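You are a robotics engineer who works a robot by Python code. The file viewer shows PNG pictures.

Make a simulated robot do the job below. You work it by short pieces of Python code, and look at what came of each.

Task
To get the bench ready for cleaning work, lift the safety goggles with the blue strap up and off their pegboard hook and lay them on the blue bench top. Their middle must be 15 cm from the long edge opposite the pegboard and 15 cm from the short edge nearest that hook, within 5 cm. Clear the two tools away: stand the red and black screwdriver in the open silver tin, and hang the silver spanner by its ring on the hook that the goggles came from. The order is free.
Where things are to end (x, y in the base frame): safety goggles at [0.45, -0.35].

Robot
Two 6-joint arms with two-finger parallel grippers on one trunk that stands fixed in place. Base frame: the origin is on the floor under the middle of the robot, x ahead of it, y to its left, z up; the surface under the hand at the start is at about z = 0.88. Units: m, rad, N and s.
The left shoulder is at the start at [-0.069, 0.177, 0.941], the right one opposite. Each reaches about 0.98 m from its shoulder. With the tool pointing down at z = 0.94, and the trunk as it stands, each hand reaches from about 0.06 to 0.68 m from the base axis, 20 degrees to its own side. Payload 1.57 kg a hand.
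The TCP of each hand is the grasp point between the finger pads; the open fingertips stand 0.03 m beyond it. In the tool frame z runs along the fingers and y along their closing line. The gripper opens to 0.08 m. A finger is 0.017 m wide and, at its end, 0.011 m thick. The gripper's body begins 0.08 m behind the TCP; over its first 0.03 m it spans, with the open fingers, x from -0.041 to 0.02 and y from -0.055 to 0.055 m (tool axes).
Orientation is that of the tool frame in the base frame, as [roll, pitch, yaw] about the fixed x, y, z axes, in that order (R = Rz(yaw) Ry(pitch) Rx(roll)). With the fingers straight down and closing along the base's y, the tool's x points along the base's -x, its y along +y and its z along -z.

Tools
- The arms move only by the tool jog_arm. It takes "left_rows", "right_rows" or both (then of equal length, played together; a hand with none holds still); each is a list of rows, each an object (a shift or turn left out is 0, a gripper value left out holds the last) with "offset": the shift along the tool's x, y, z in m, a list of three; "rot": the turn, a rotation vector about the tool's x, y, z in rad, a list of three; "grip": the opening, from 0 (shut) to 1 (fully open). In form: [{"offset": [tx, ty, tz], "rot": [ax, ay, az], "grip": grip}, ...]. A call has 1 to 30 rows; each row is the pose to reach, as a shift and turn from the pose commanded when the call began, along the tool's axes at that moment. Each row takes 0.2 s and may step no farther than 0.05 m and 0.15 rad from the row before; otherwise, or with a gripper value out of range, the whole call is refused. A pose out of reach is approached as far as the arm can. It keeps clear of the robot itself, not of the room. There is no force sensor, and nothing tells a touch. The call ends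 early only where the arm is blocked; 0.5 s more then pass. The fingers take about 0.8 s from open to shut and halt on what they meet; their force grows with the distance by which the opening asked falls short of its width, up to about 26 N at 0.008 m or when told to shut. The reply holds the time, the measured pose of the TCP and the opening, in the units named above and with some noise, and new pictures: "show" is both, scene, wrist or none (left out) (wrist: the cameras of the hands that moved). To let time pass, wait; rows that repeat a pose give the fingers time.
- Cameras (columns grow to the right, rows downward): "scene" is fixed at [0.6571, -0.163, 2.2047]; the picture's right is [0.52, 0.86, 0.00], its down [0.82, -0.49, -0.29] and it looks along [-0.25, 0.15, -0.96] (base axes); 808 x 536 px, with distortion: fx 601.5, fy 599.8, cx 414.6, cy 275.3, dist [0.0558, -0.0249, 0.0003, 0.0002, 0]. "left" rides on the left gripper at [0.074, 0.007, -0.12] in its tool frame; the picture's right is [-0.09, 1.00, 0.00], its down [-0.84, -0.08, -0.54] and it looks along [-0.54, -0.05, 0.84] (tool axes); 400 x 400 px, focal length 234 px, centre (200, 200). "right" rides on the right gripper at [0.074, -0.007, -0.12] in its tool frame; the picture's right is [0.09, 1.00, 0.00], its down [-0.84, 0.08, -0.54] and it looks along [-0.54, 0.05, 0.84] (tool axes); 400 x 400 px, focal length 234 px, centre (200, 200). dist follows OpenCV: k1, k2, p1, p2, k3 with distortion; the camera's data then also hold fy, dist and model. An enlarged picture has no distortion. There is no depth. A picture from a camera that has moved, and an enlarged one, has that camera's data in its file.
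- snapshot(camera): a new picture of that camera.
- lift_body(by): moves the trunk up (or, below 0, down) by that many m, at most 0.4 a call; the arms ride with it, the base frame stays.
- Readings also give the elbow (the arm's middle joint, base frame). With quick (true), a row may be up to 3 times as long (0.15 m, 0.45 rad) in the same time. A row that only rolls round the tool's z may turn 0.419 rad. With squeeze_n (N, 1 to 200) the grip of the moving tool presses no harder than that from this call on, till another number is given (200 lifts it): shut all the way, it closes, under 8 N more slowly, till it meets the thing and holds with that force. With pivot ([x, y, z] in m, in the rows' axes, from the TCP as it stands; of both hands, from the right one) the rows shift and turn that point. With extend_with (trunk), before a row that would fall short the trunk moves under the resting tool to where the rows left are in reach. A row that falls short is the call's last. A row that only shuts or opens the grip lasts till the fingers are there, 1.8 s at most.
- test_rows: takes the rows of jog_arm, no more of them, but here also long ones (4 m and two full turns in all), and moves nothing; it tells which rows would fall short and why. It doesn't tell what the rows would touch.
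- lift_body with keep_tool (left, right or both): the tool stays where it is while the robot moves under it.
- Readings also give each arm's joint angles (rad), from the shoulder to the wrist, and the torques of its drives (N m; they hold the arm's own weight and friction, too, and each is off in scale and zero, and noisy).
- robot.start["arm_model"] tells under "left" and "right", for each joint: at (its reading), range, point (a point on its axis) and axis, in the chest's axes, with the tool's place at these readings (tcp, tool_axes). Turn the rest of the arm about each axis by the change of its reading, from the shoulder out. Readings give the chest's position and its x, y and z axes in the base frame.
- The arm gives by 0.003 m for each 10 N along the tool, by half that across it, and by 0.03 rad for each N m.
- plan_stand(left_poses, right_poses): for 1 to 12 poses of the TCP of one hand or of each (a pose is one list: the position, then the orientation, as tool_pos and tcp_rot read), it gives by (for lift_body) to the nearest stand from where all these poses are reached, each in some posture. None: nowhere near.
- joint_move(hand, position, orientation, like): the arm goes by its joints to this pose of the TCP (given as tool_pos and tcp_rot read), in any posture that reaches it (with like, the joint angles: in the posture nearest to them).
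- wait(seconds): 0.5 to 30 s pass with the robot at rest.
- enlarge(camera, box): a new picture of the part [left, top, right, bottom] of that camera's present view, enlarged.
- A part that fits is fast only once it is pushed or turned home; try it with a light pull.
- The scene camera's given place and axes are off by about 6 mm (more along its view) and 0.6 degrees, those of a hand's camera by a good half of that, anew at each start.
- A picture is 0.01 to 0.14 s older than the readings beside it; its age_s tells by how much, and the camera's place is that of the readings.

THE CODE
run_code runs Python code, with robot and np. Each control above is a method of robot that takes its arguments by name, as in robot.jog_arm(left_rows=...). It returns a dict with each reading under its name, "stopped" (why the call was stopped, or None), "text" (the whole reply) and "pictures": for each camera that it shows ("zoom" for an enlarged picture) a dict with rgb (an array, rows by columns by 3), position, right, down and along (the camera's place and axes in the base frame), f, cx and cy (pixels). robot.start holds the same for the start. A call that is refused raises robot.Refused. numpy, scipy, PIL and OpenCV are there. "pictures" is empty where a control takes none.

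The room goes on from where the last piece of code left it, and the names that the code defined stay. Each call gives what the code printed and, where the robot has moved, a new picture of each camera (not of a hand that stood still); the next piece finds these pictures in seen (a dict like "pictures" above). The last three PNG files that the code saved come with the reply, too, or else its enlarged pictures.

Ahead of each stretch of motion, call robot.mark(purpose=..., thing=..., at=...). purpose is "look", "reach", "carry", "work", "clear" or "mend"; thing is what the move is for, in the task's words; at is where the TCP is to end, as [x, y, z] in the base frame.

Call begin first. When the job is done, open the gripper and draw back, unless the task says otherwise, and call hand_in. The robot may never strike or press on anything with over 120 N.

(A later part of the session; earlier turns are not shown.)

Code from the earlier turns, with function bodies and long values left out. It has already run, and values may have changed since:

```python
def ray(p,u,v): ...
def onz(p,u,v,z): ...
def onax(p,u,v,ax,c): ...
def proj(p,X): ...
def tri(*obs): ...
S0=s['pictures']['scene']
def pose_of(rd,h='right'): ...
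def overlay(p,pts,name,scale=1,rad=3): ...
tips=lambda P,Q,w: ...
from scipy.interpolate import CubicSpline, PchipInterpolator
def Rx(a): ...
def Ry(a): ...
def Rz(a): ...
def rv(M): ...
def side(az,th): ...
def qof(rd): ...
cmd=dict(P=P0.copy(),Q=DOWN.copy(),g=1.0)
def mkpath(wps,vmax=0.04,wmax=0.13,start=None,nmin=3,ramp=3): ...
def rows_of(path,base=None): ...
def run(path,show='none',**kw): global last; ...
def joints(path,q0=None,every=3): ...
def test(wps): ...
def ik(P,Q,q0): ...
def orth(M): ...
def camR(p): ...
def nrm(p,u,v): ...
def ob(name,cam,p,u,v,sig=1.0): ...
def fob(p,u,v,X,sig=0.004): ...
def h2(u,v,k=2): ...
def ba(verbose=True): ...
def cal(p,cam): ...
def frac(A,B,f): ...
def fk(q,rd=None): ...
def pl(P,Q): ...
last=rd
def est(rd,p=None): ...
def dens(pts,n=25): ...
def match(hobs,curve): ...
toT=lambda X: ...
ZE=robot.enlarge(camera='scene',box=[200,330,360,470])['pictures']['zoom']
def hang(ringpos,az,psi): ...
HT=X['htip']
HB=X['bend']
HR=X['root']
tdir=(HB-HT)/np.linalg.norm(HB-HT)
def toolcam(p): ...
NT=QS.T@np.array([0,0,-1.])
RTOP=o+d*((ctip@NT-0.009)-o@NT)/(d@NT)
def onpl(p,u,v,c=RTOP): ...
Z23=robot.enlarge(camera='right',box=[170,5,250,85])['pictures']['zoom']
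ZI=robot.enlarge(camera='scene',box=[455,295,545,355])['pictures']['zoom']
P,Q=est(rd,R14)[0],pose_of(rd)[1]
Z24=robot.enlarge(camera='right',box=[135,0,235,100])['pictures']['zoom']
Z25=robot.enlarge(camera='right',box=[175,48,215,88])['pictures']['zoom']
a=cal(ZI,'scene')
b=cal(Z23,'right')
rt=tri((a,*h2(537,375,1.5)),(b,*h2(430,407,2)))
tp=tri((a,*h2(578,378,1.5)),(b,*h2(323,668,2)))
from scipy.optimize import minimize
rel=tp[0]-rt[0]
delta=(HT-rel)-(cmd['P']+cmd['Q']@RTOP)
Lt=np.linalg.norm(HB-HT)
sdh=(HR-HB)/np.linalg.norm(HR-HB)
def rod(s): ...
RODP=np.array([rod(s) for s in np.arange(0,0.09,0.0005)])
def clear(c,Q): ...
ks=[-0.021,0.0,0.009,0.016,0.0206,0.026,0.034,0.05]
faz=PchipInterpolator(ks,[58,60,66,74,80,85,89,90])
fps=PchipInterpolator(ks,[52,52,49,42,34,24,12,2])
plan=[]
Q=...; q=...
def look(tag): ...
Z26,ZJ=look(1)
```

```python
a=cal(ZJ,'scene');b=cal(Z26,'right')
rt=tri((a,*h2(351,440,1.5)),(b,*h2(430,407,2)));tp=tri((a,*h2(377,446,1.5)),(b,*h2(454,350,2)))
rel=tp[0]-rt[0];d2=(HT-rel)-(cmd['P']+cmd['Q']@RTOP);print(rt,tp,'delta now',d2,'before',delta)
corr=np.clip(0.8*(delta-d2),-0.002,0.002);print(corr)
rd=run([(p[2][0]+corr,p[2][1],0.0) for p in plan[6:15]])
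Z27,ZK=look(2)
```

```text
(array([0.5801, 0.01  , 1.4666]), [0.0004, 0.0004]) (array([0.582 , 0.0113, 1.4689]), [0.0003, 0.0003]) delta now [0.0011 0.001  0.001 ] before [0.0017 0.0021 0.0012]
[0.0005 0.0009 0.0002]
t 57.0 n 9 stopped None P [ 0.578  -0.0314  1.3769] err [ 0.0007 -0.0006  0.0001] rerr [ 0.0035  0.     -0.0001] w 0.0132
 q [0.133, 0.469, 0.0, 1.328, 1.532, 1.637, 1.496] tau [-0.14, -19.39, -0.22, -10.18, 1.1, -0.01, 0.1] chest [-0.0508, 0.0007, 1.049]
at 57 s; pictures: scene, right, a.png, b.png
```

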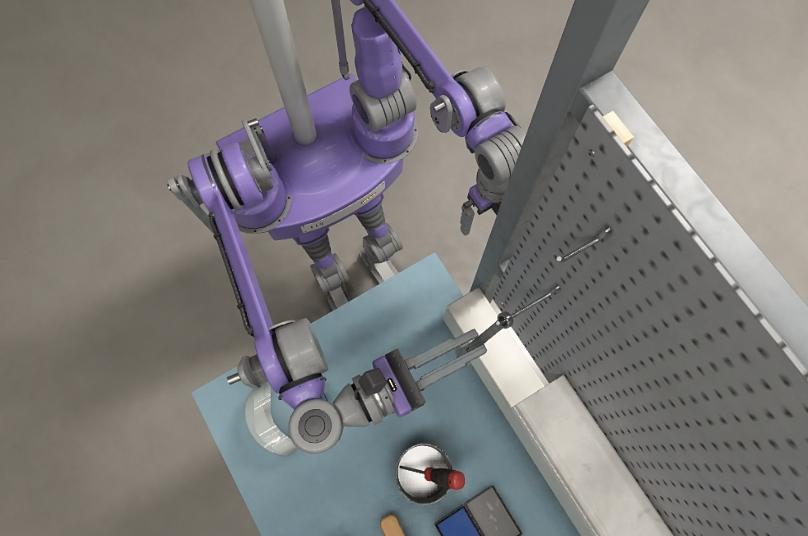

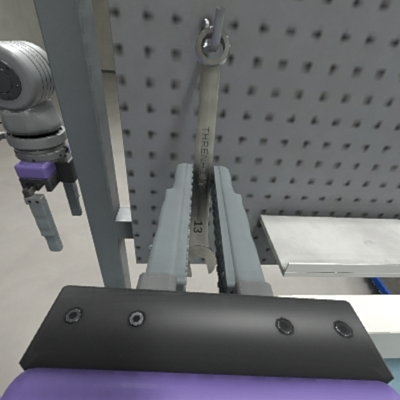

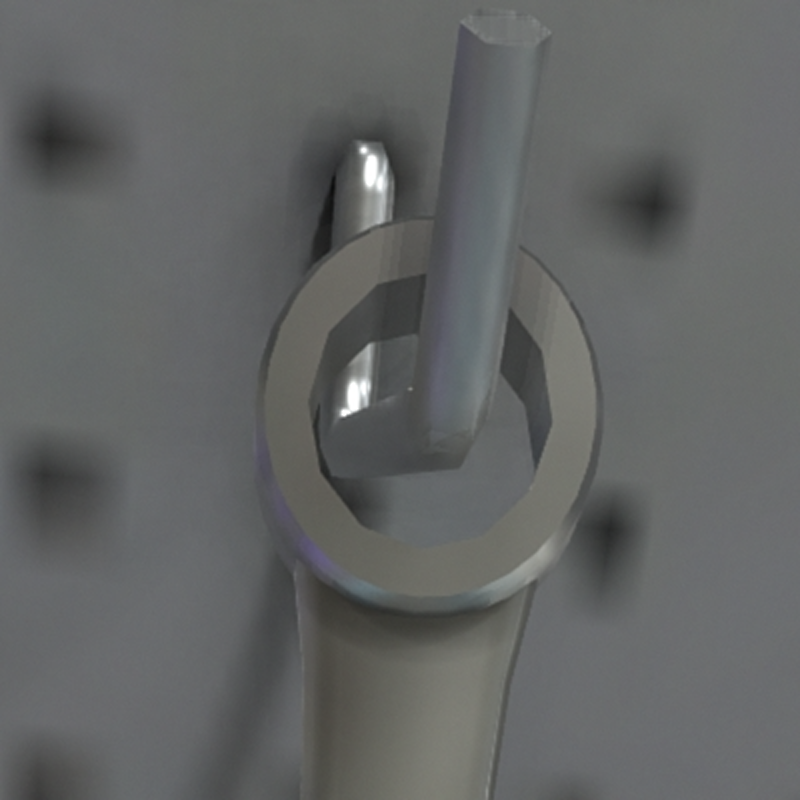

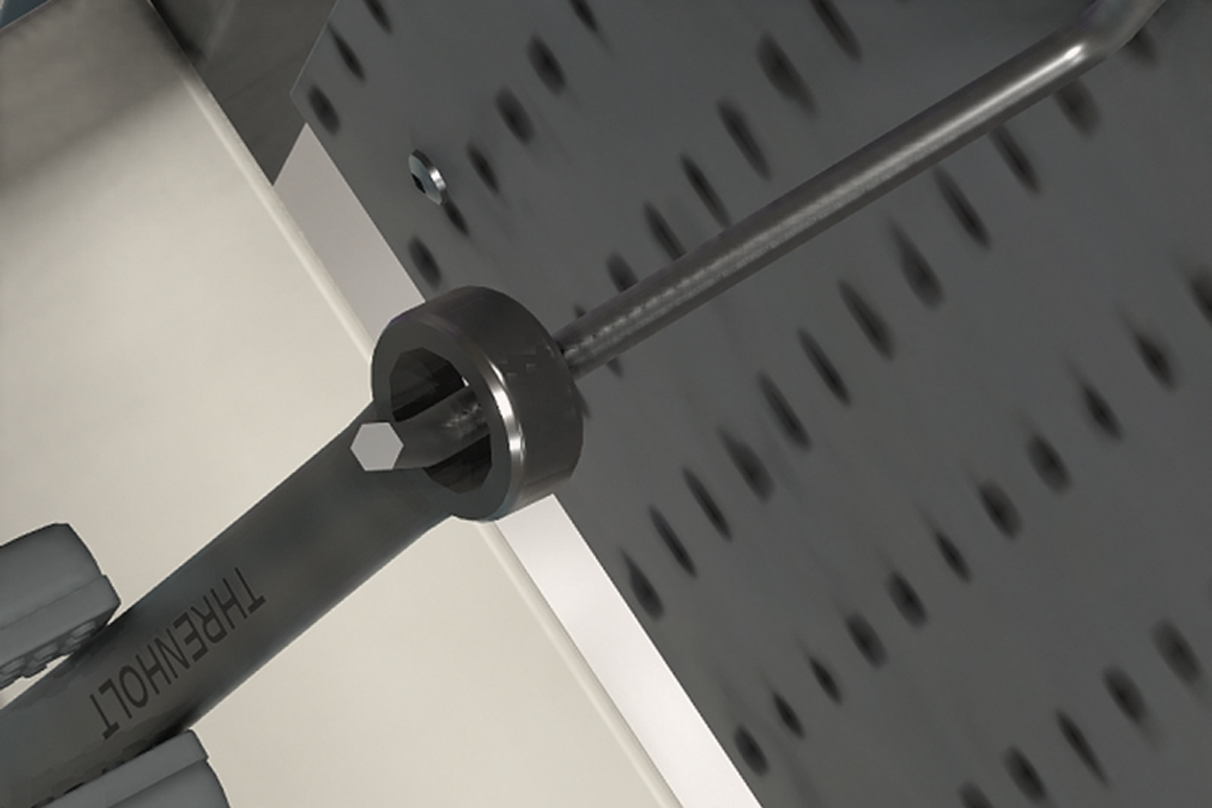

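```python
fin=[(p[2][0]+corr,p[2][1],0.0) for p in plan[15:19]]
for s_,dz,ps_ in [(0.051,-0.001,1.5),(0.055,-0.003,1),(0.056,-0.0043,1)]:
    w=hang(rod(s_)+[0,0,dz]-delta+corr,90,ps_);fin.append(w)
robot.mark(purpose='carry',thing='silver spanner',at=fin[-1][0].tolist())
rd=run(fin)
Z28,ZM=look(3)
```

```text
t 58.8 n 7 stopped None P [0.581  0.0256 1.3577] err [-0.      0.0004  0.001 ] rerr [-0.0019 -0.0009 -0.0023] w 0.0132
 q [0.016, 0.504, 0.0, 1.602, 1.866, 1.604, 1.504] tau [-0.8, -20.11, -0.18, -9.15, 0.56, 0.2, 0.0] chest [-0.051, 0.0006, 1.049]
at 59 s; pictures: scene, right, a.png, b.png
```

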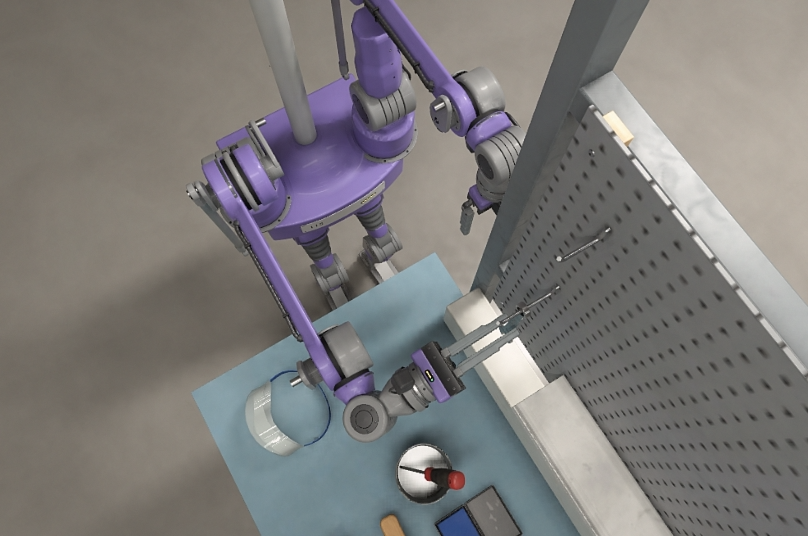

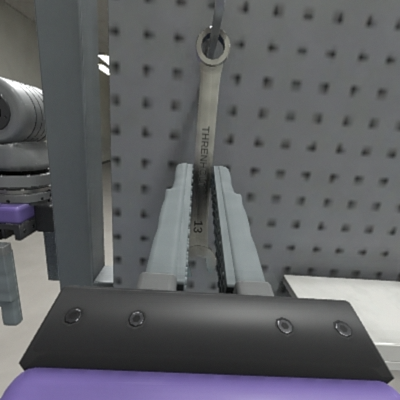

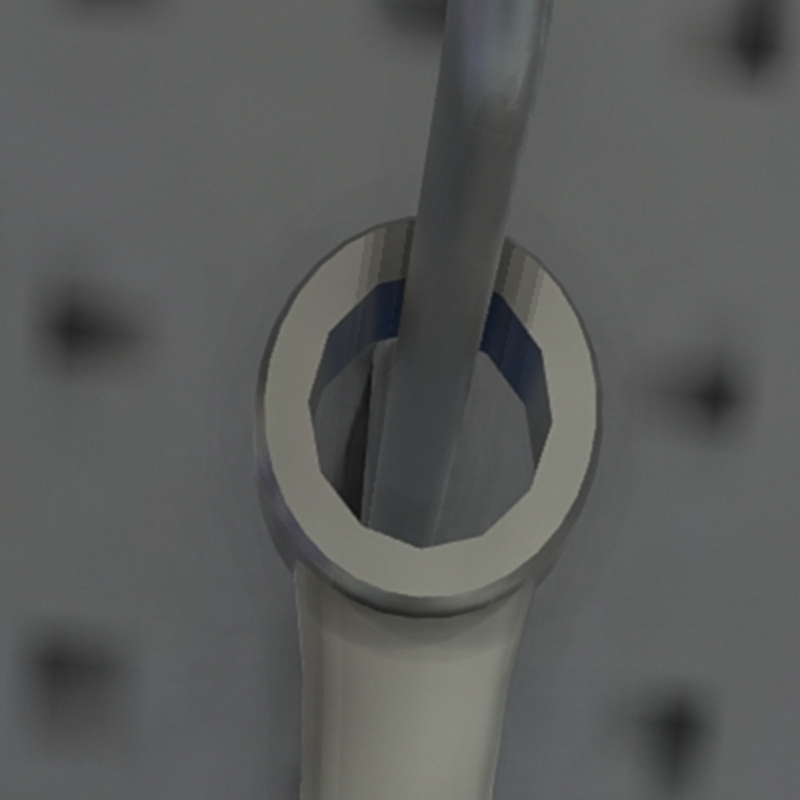

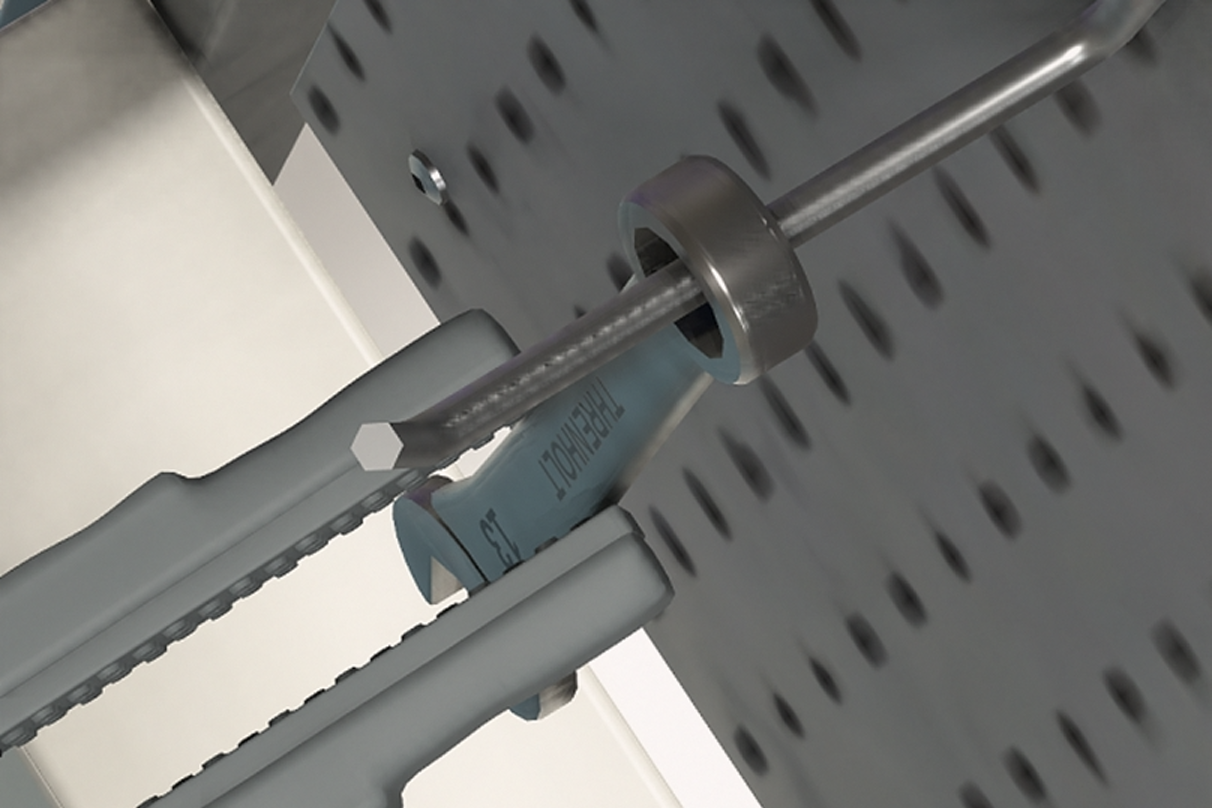

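```python
Pc,Qc=cmd['P'].copy(),cmd['Q'].copy()
Pend=Pc-0.13*Qc[:,2]
robot.mark(purpose='clear',thing='silver spanner',at=Pend.tolist())
st=(Pc,Qc,0.5)
rd=run([st]+mkpath([(Pend,Qc,1.0)],start=st,vmax=0.035))
Z29=robot.enlarge(camera='right',box=[120,20,300,200])['pictures']['zoom']
ZN=robot.enlarge(camera='scene',box=[470,280,570,350])['pictures']['zoom']
ZO=robot.enlarge(camera='scene',box=[180,340,500,536])['pictures']['zoom']
overlay(Z29,[],'a.png',2);overlay(ZN,[],'b.png',1.2);overlay(cal(ZO,'scene'),[[0.45,-0.35,0.91]],'c.png',1.4,rad=6)
```

```text
t 61.2 n 8 stopped None P [ 0.581  -0.0991  1.319 ] err [-0.      0.      0.0003] rerr [ 0.0001  0.0009 -0.0011] w 0.0781
 q [0.223, 0.571, 0.0, 1.689, 1.874, 1.805, 1.567] tau [-0.02, -21.09, -0.25, -9.75, 0.94, 0.02, 0.06] chest [-0.0509, 0.0006, 1.049]
at 61 s; pictures: scene, right, a.png, b.png, c.png
```

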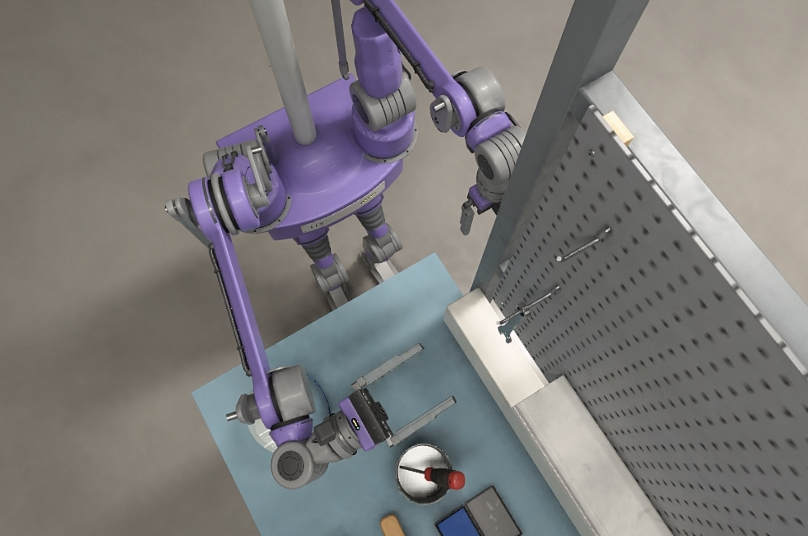

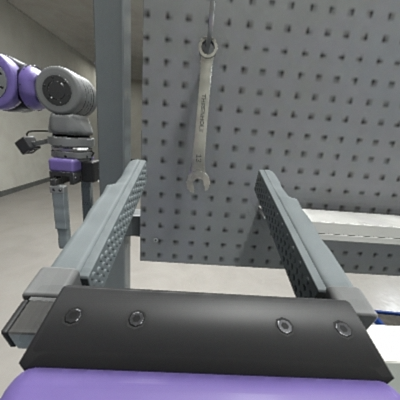

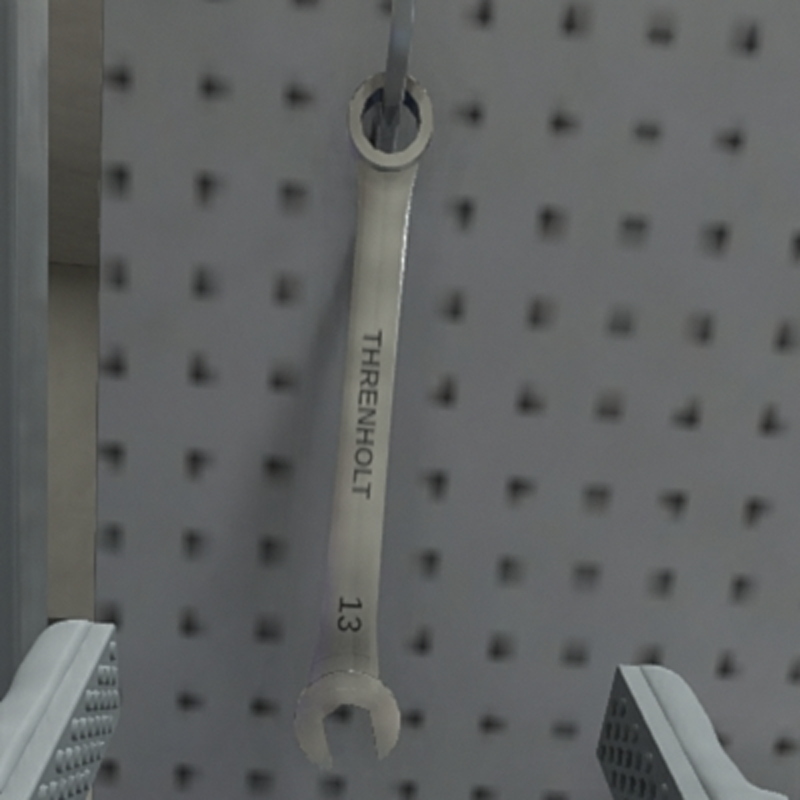

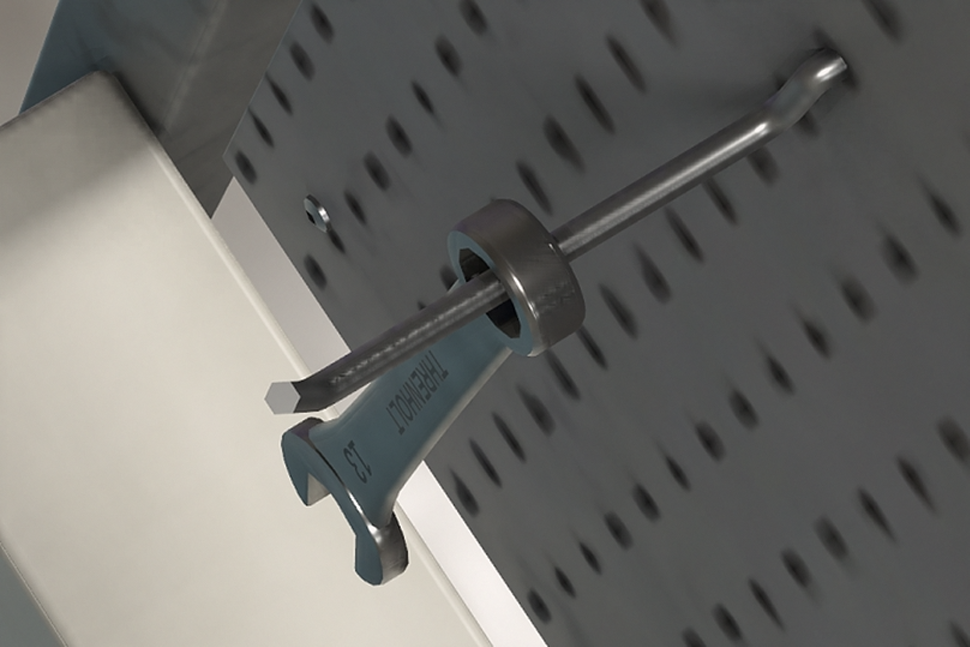

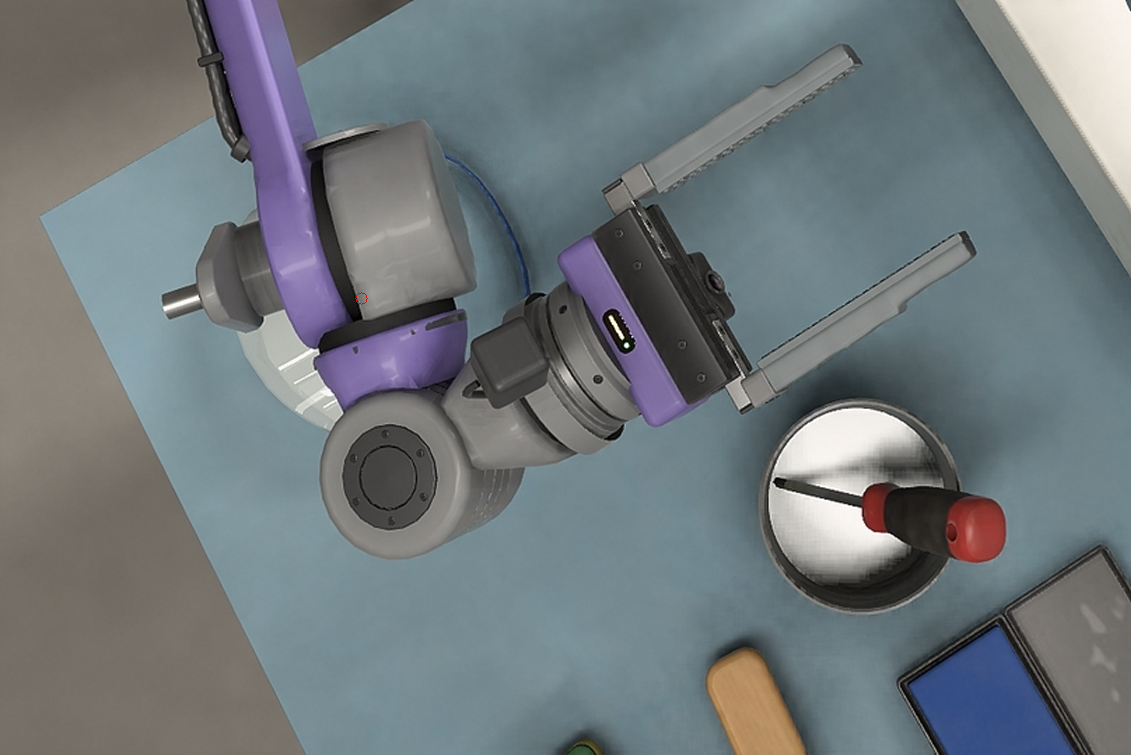

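```python
e=cal(ZE,'scene')
pts={'strap back':onz(e,590,295,0.895),'strap near':onz(e,420,161,0.91),'strap far':onz(e,545,428,0.91),'end near':onz(e,366,197,0.92),'end far':onz(e,497,445,0.92),'lens front':onz(e,290,388,0.915)}
for k_,v in pts.items():print(k_,v)
print('middle x',(pts['end near'][0]+pts['end far'][0])/2,'y',(pts['strap back'][1]+pts['lens front'][1])/2)
print('bench corner',onz(cal(S0,'scene'),192,394,.88))
robot.wait(seconds=2)
Zf=robot.enlarge(camera='right',box=[120,20,300,200])['pictures']['zoom']
print(np.abs(Zf['rgb'].astype(int)-Z29['rgb']).mean())
```

```text
strap back [ 0.4828 -0.2608  0.895 ]
strap near [ 0.3717 -0.3049  0.91  ]
strap far [ 0.5337 -0.3144  0.91  ]
end near [ 0.376  -0.3383  0.92  ]
end far [ 0.529  -0.3393  0.92  ]
lens front [ 0.4444 -0.4211  0.915 ]
middle x 0.4525129548452914 y -0.340932332895692
bench corner [ 0.3039 -0.499   0.88  ]
2.2010395833333334
at 63 s; pictures: scene, 172_zoom.png
```

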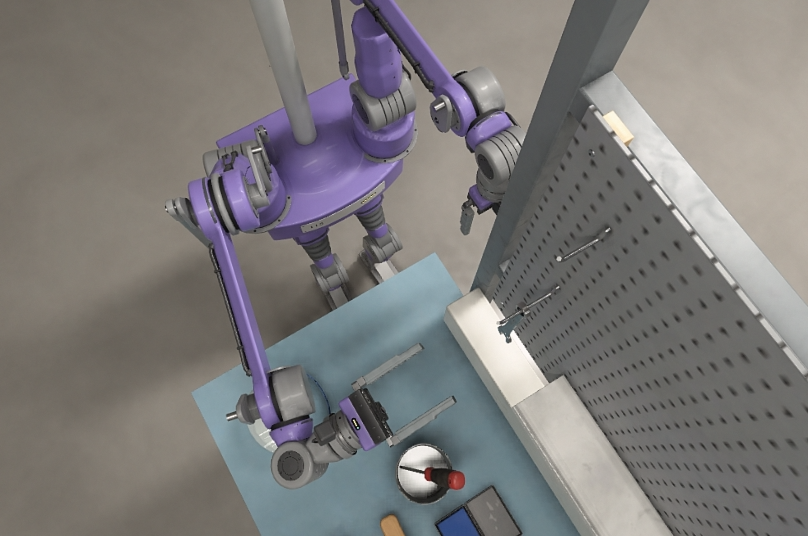

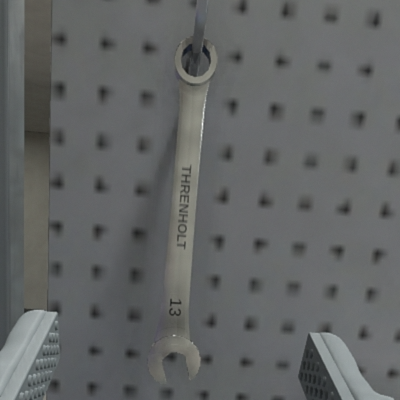

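Request:
hand_in()

```text
Handed in.
```

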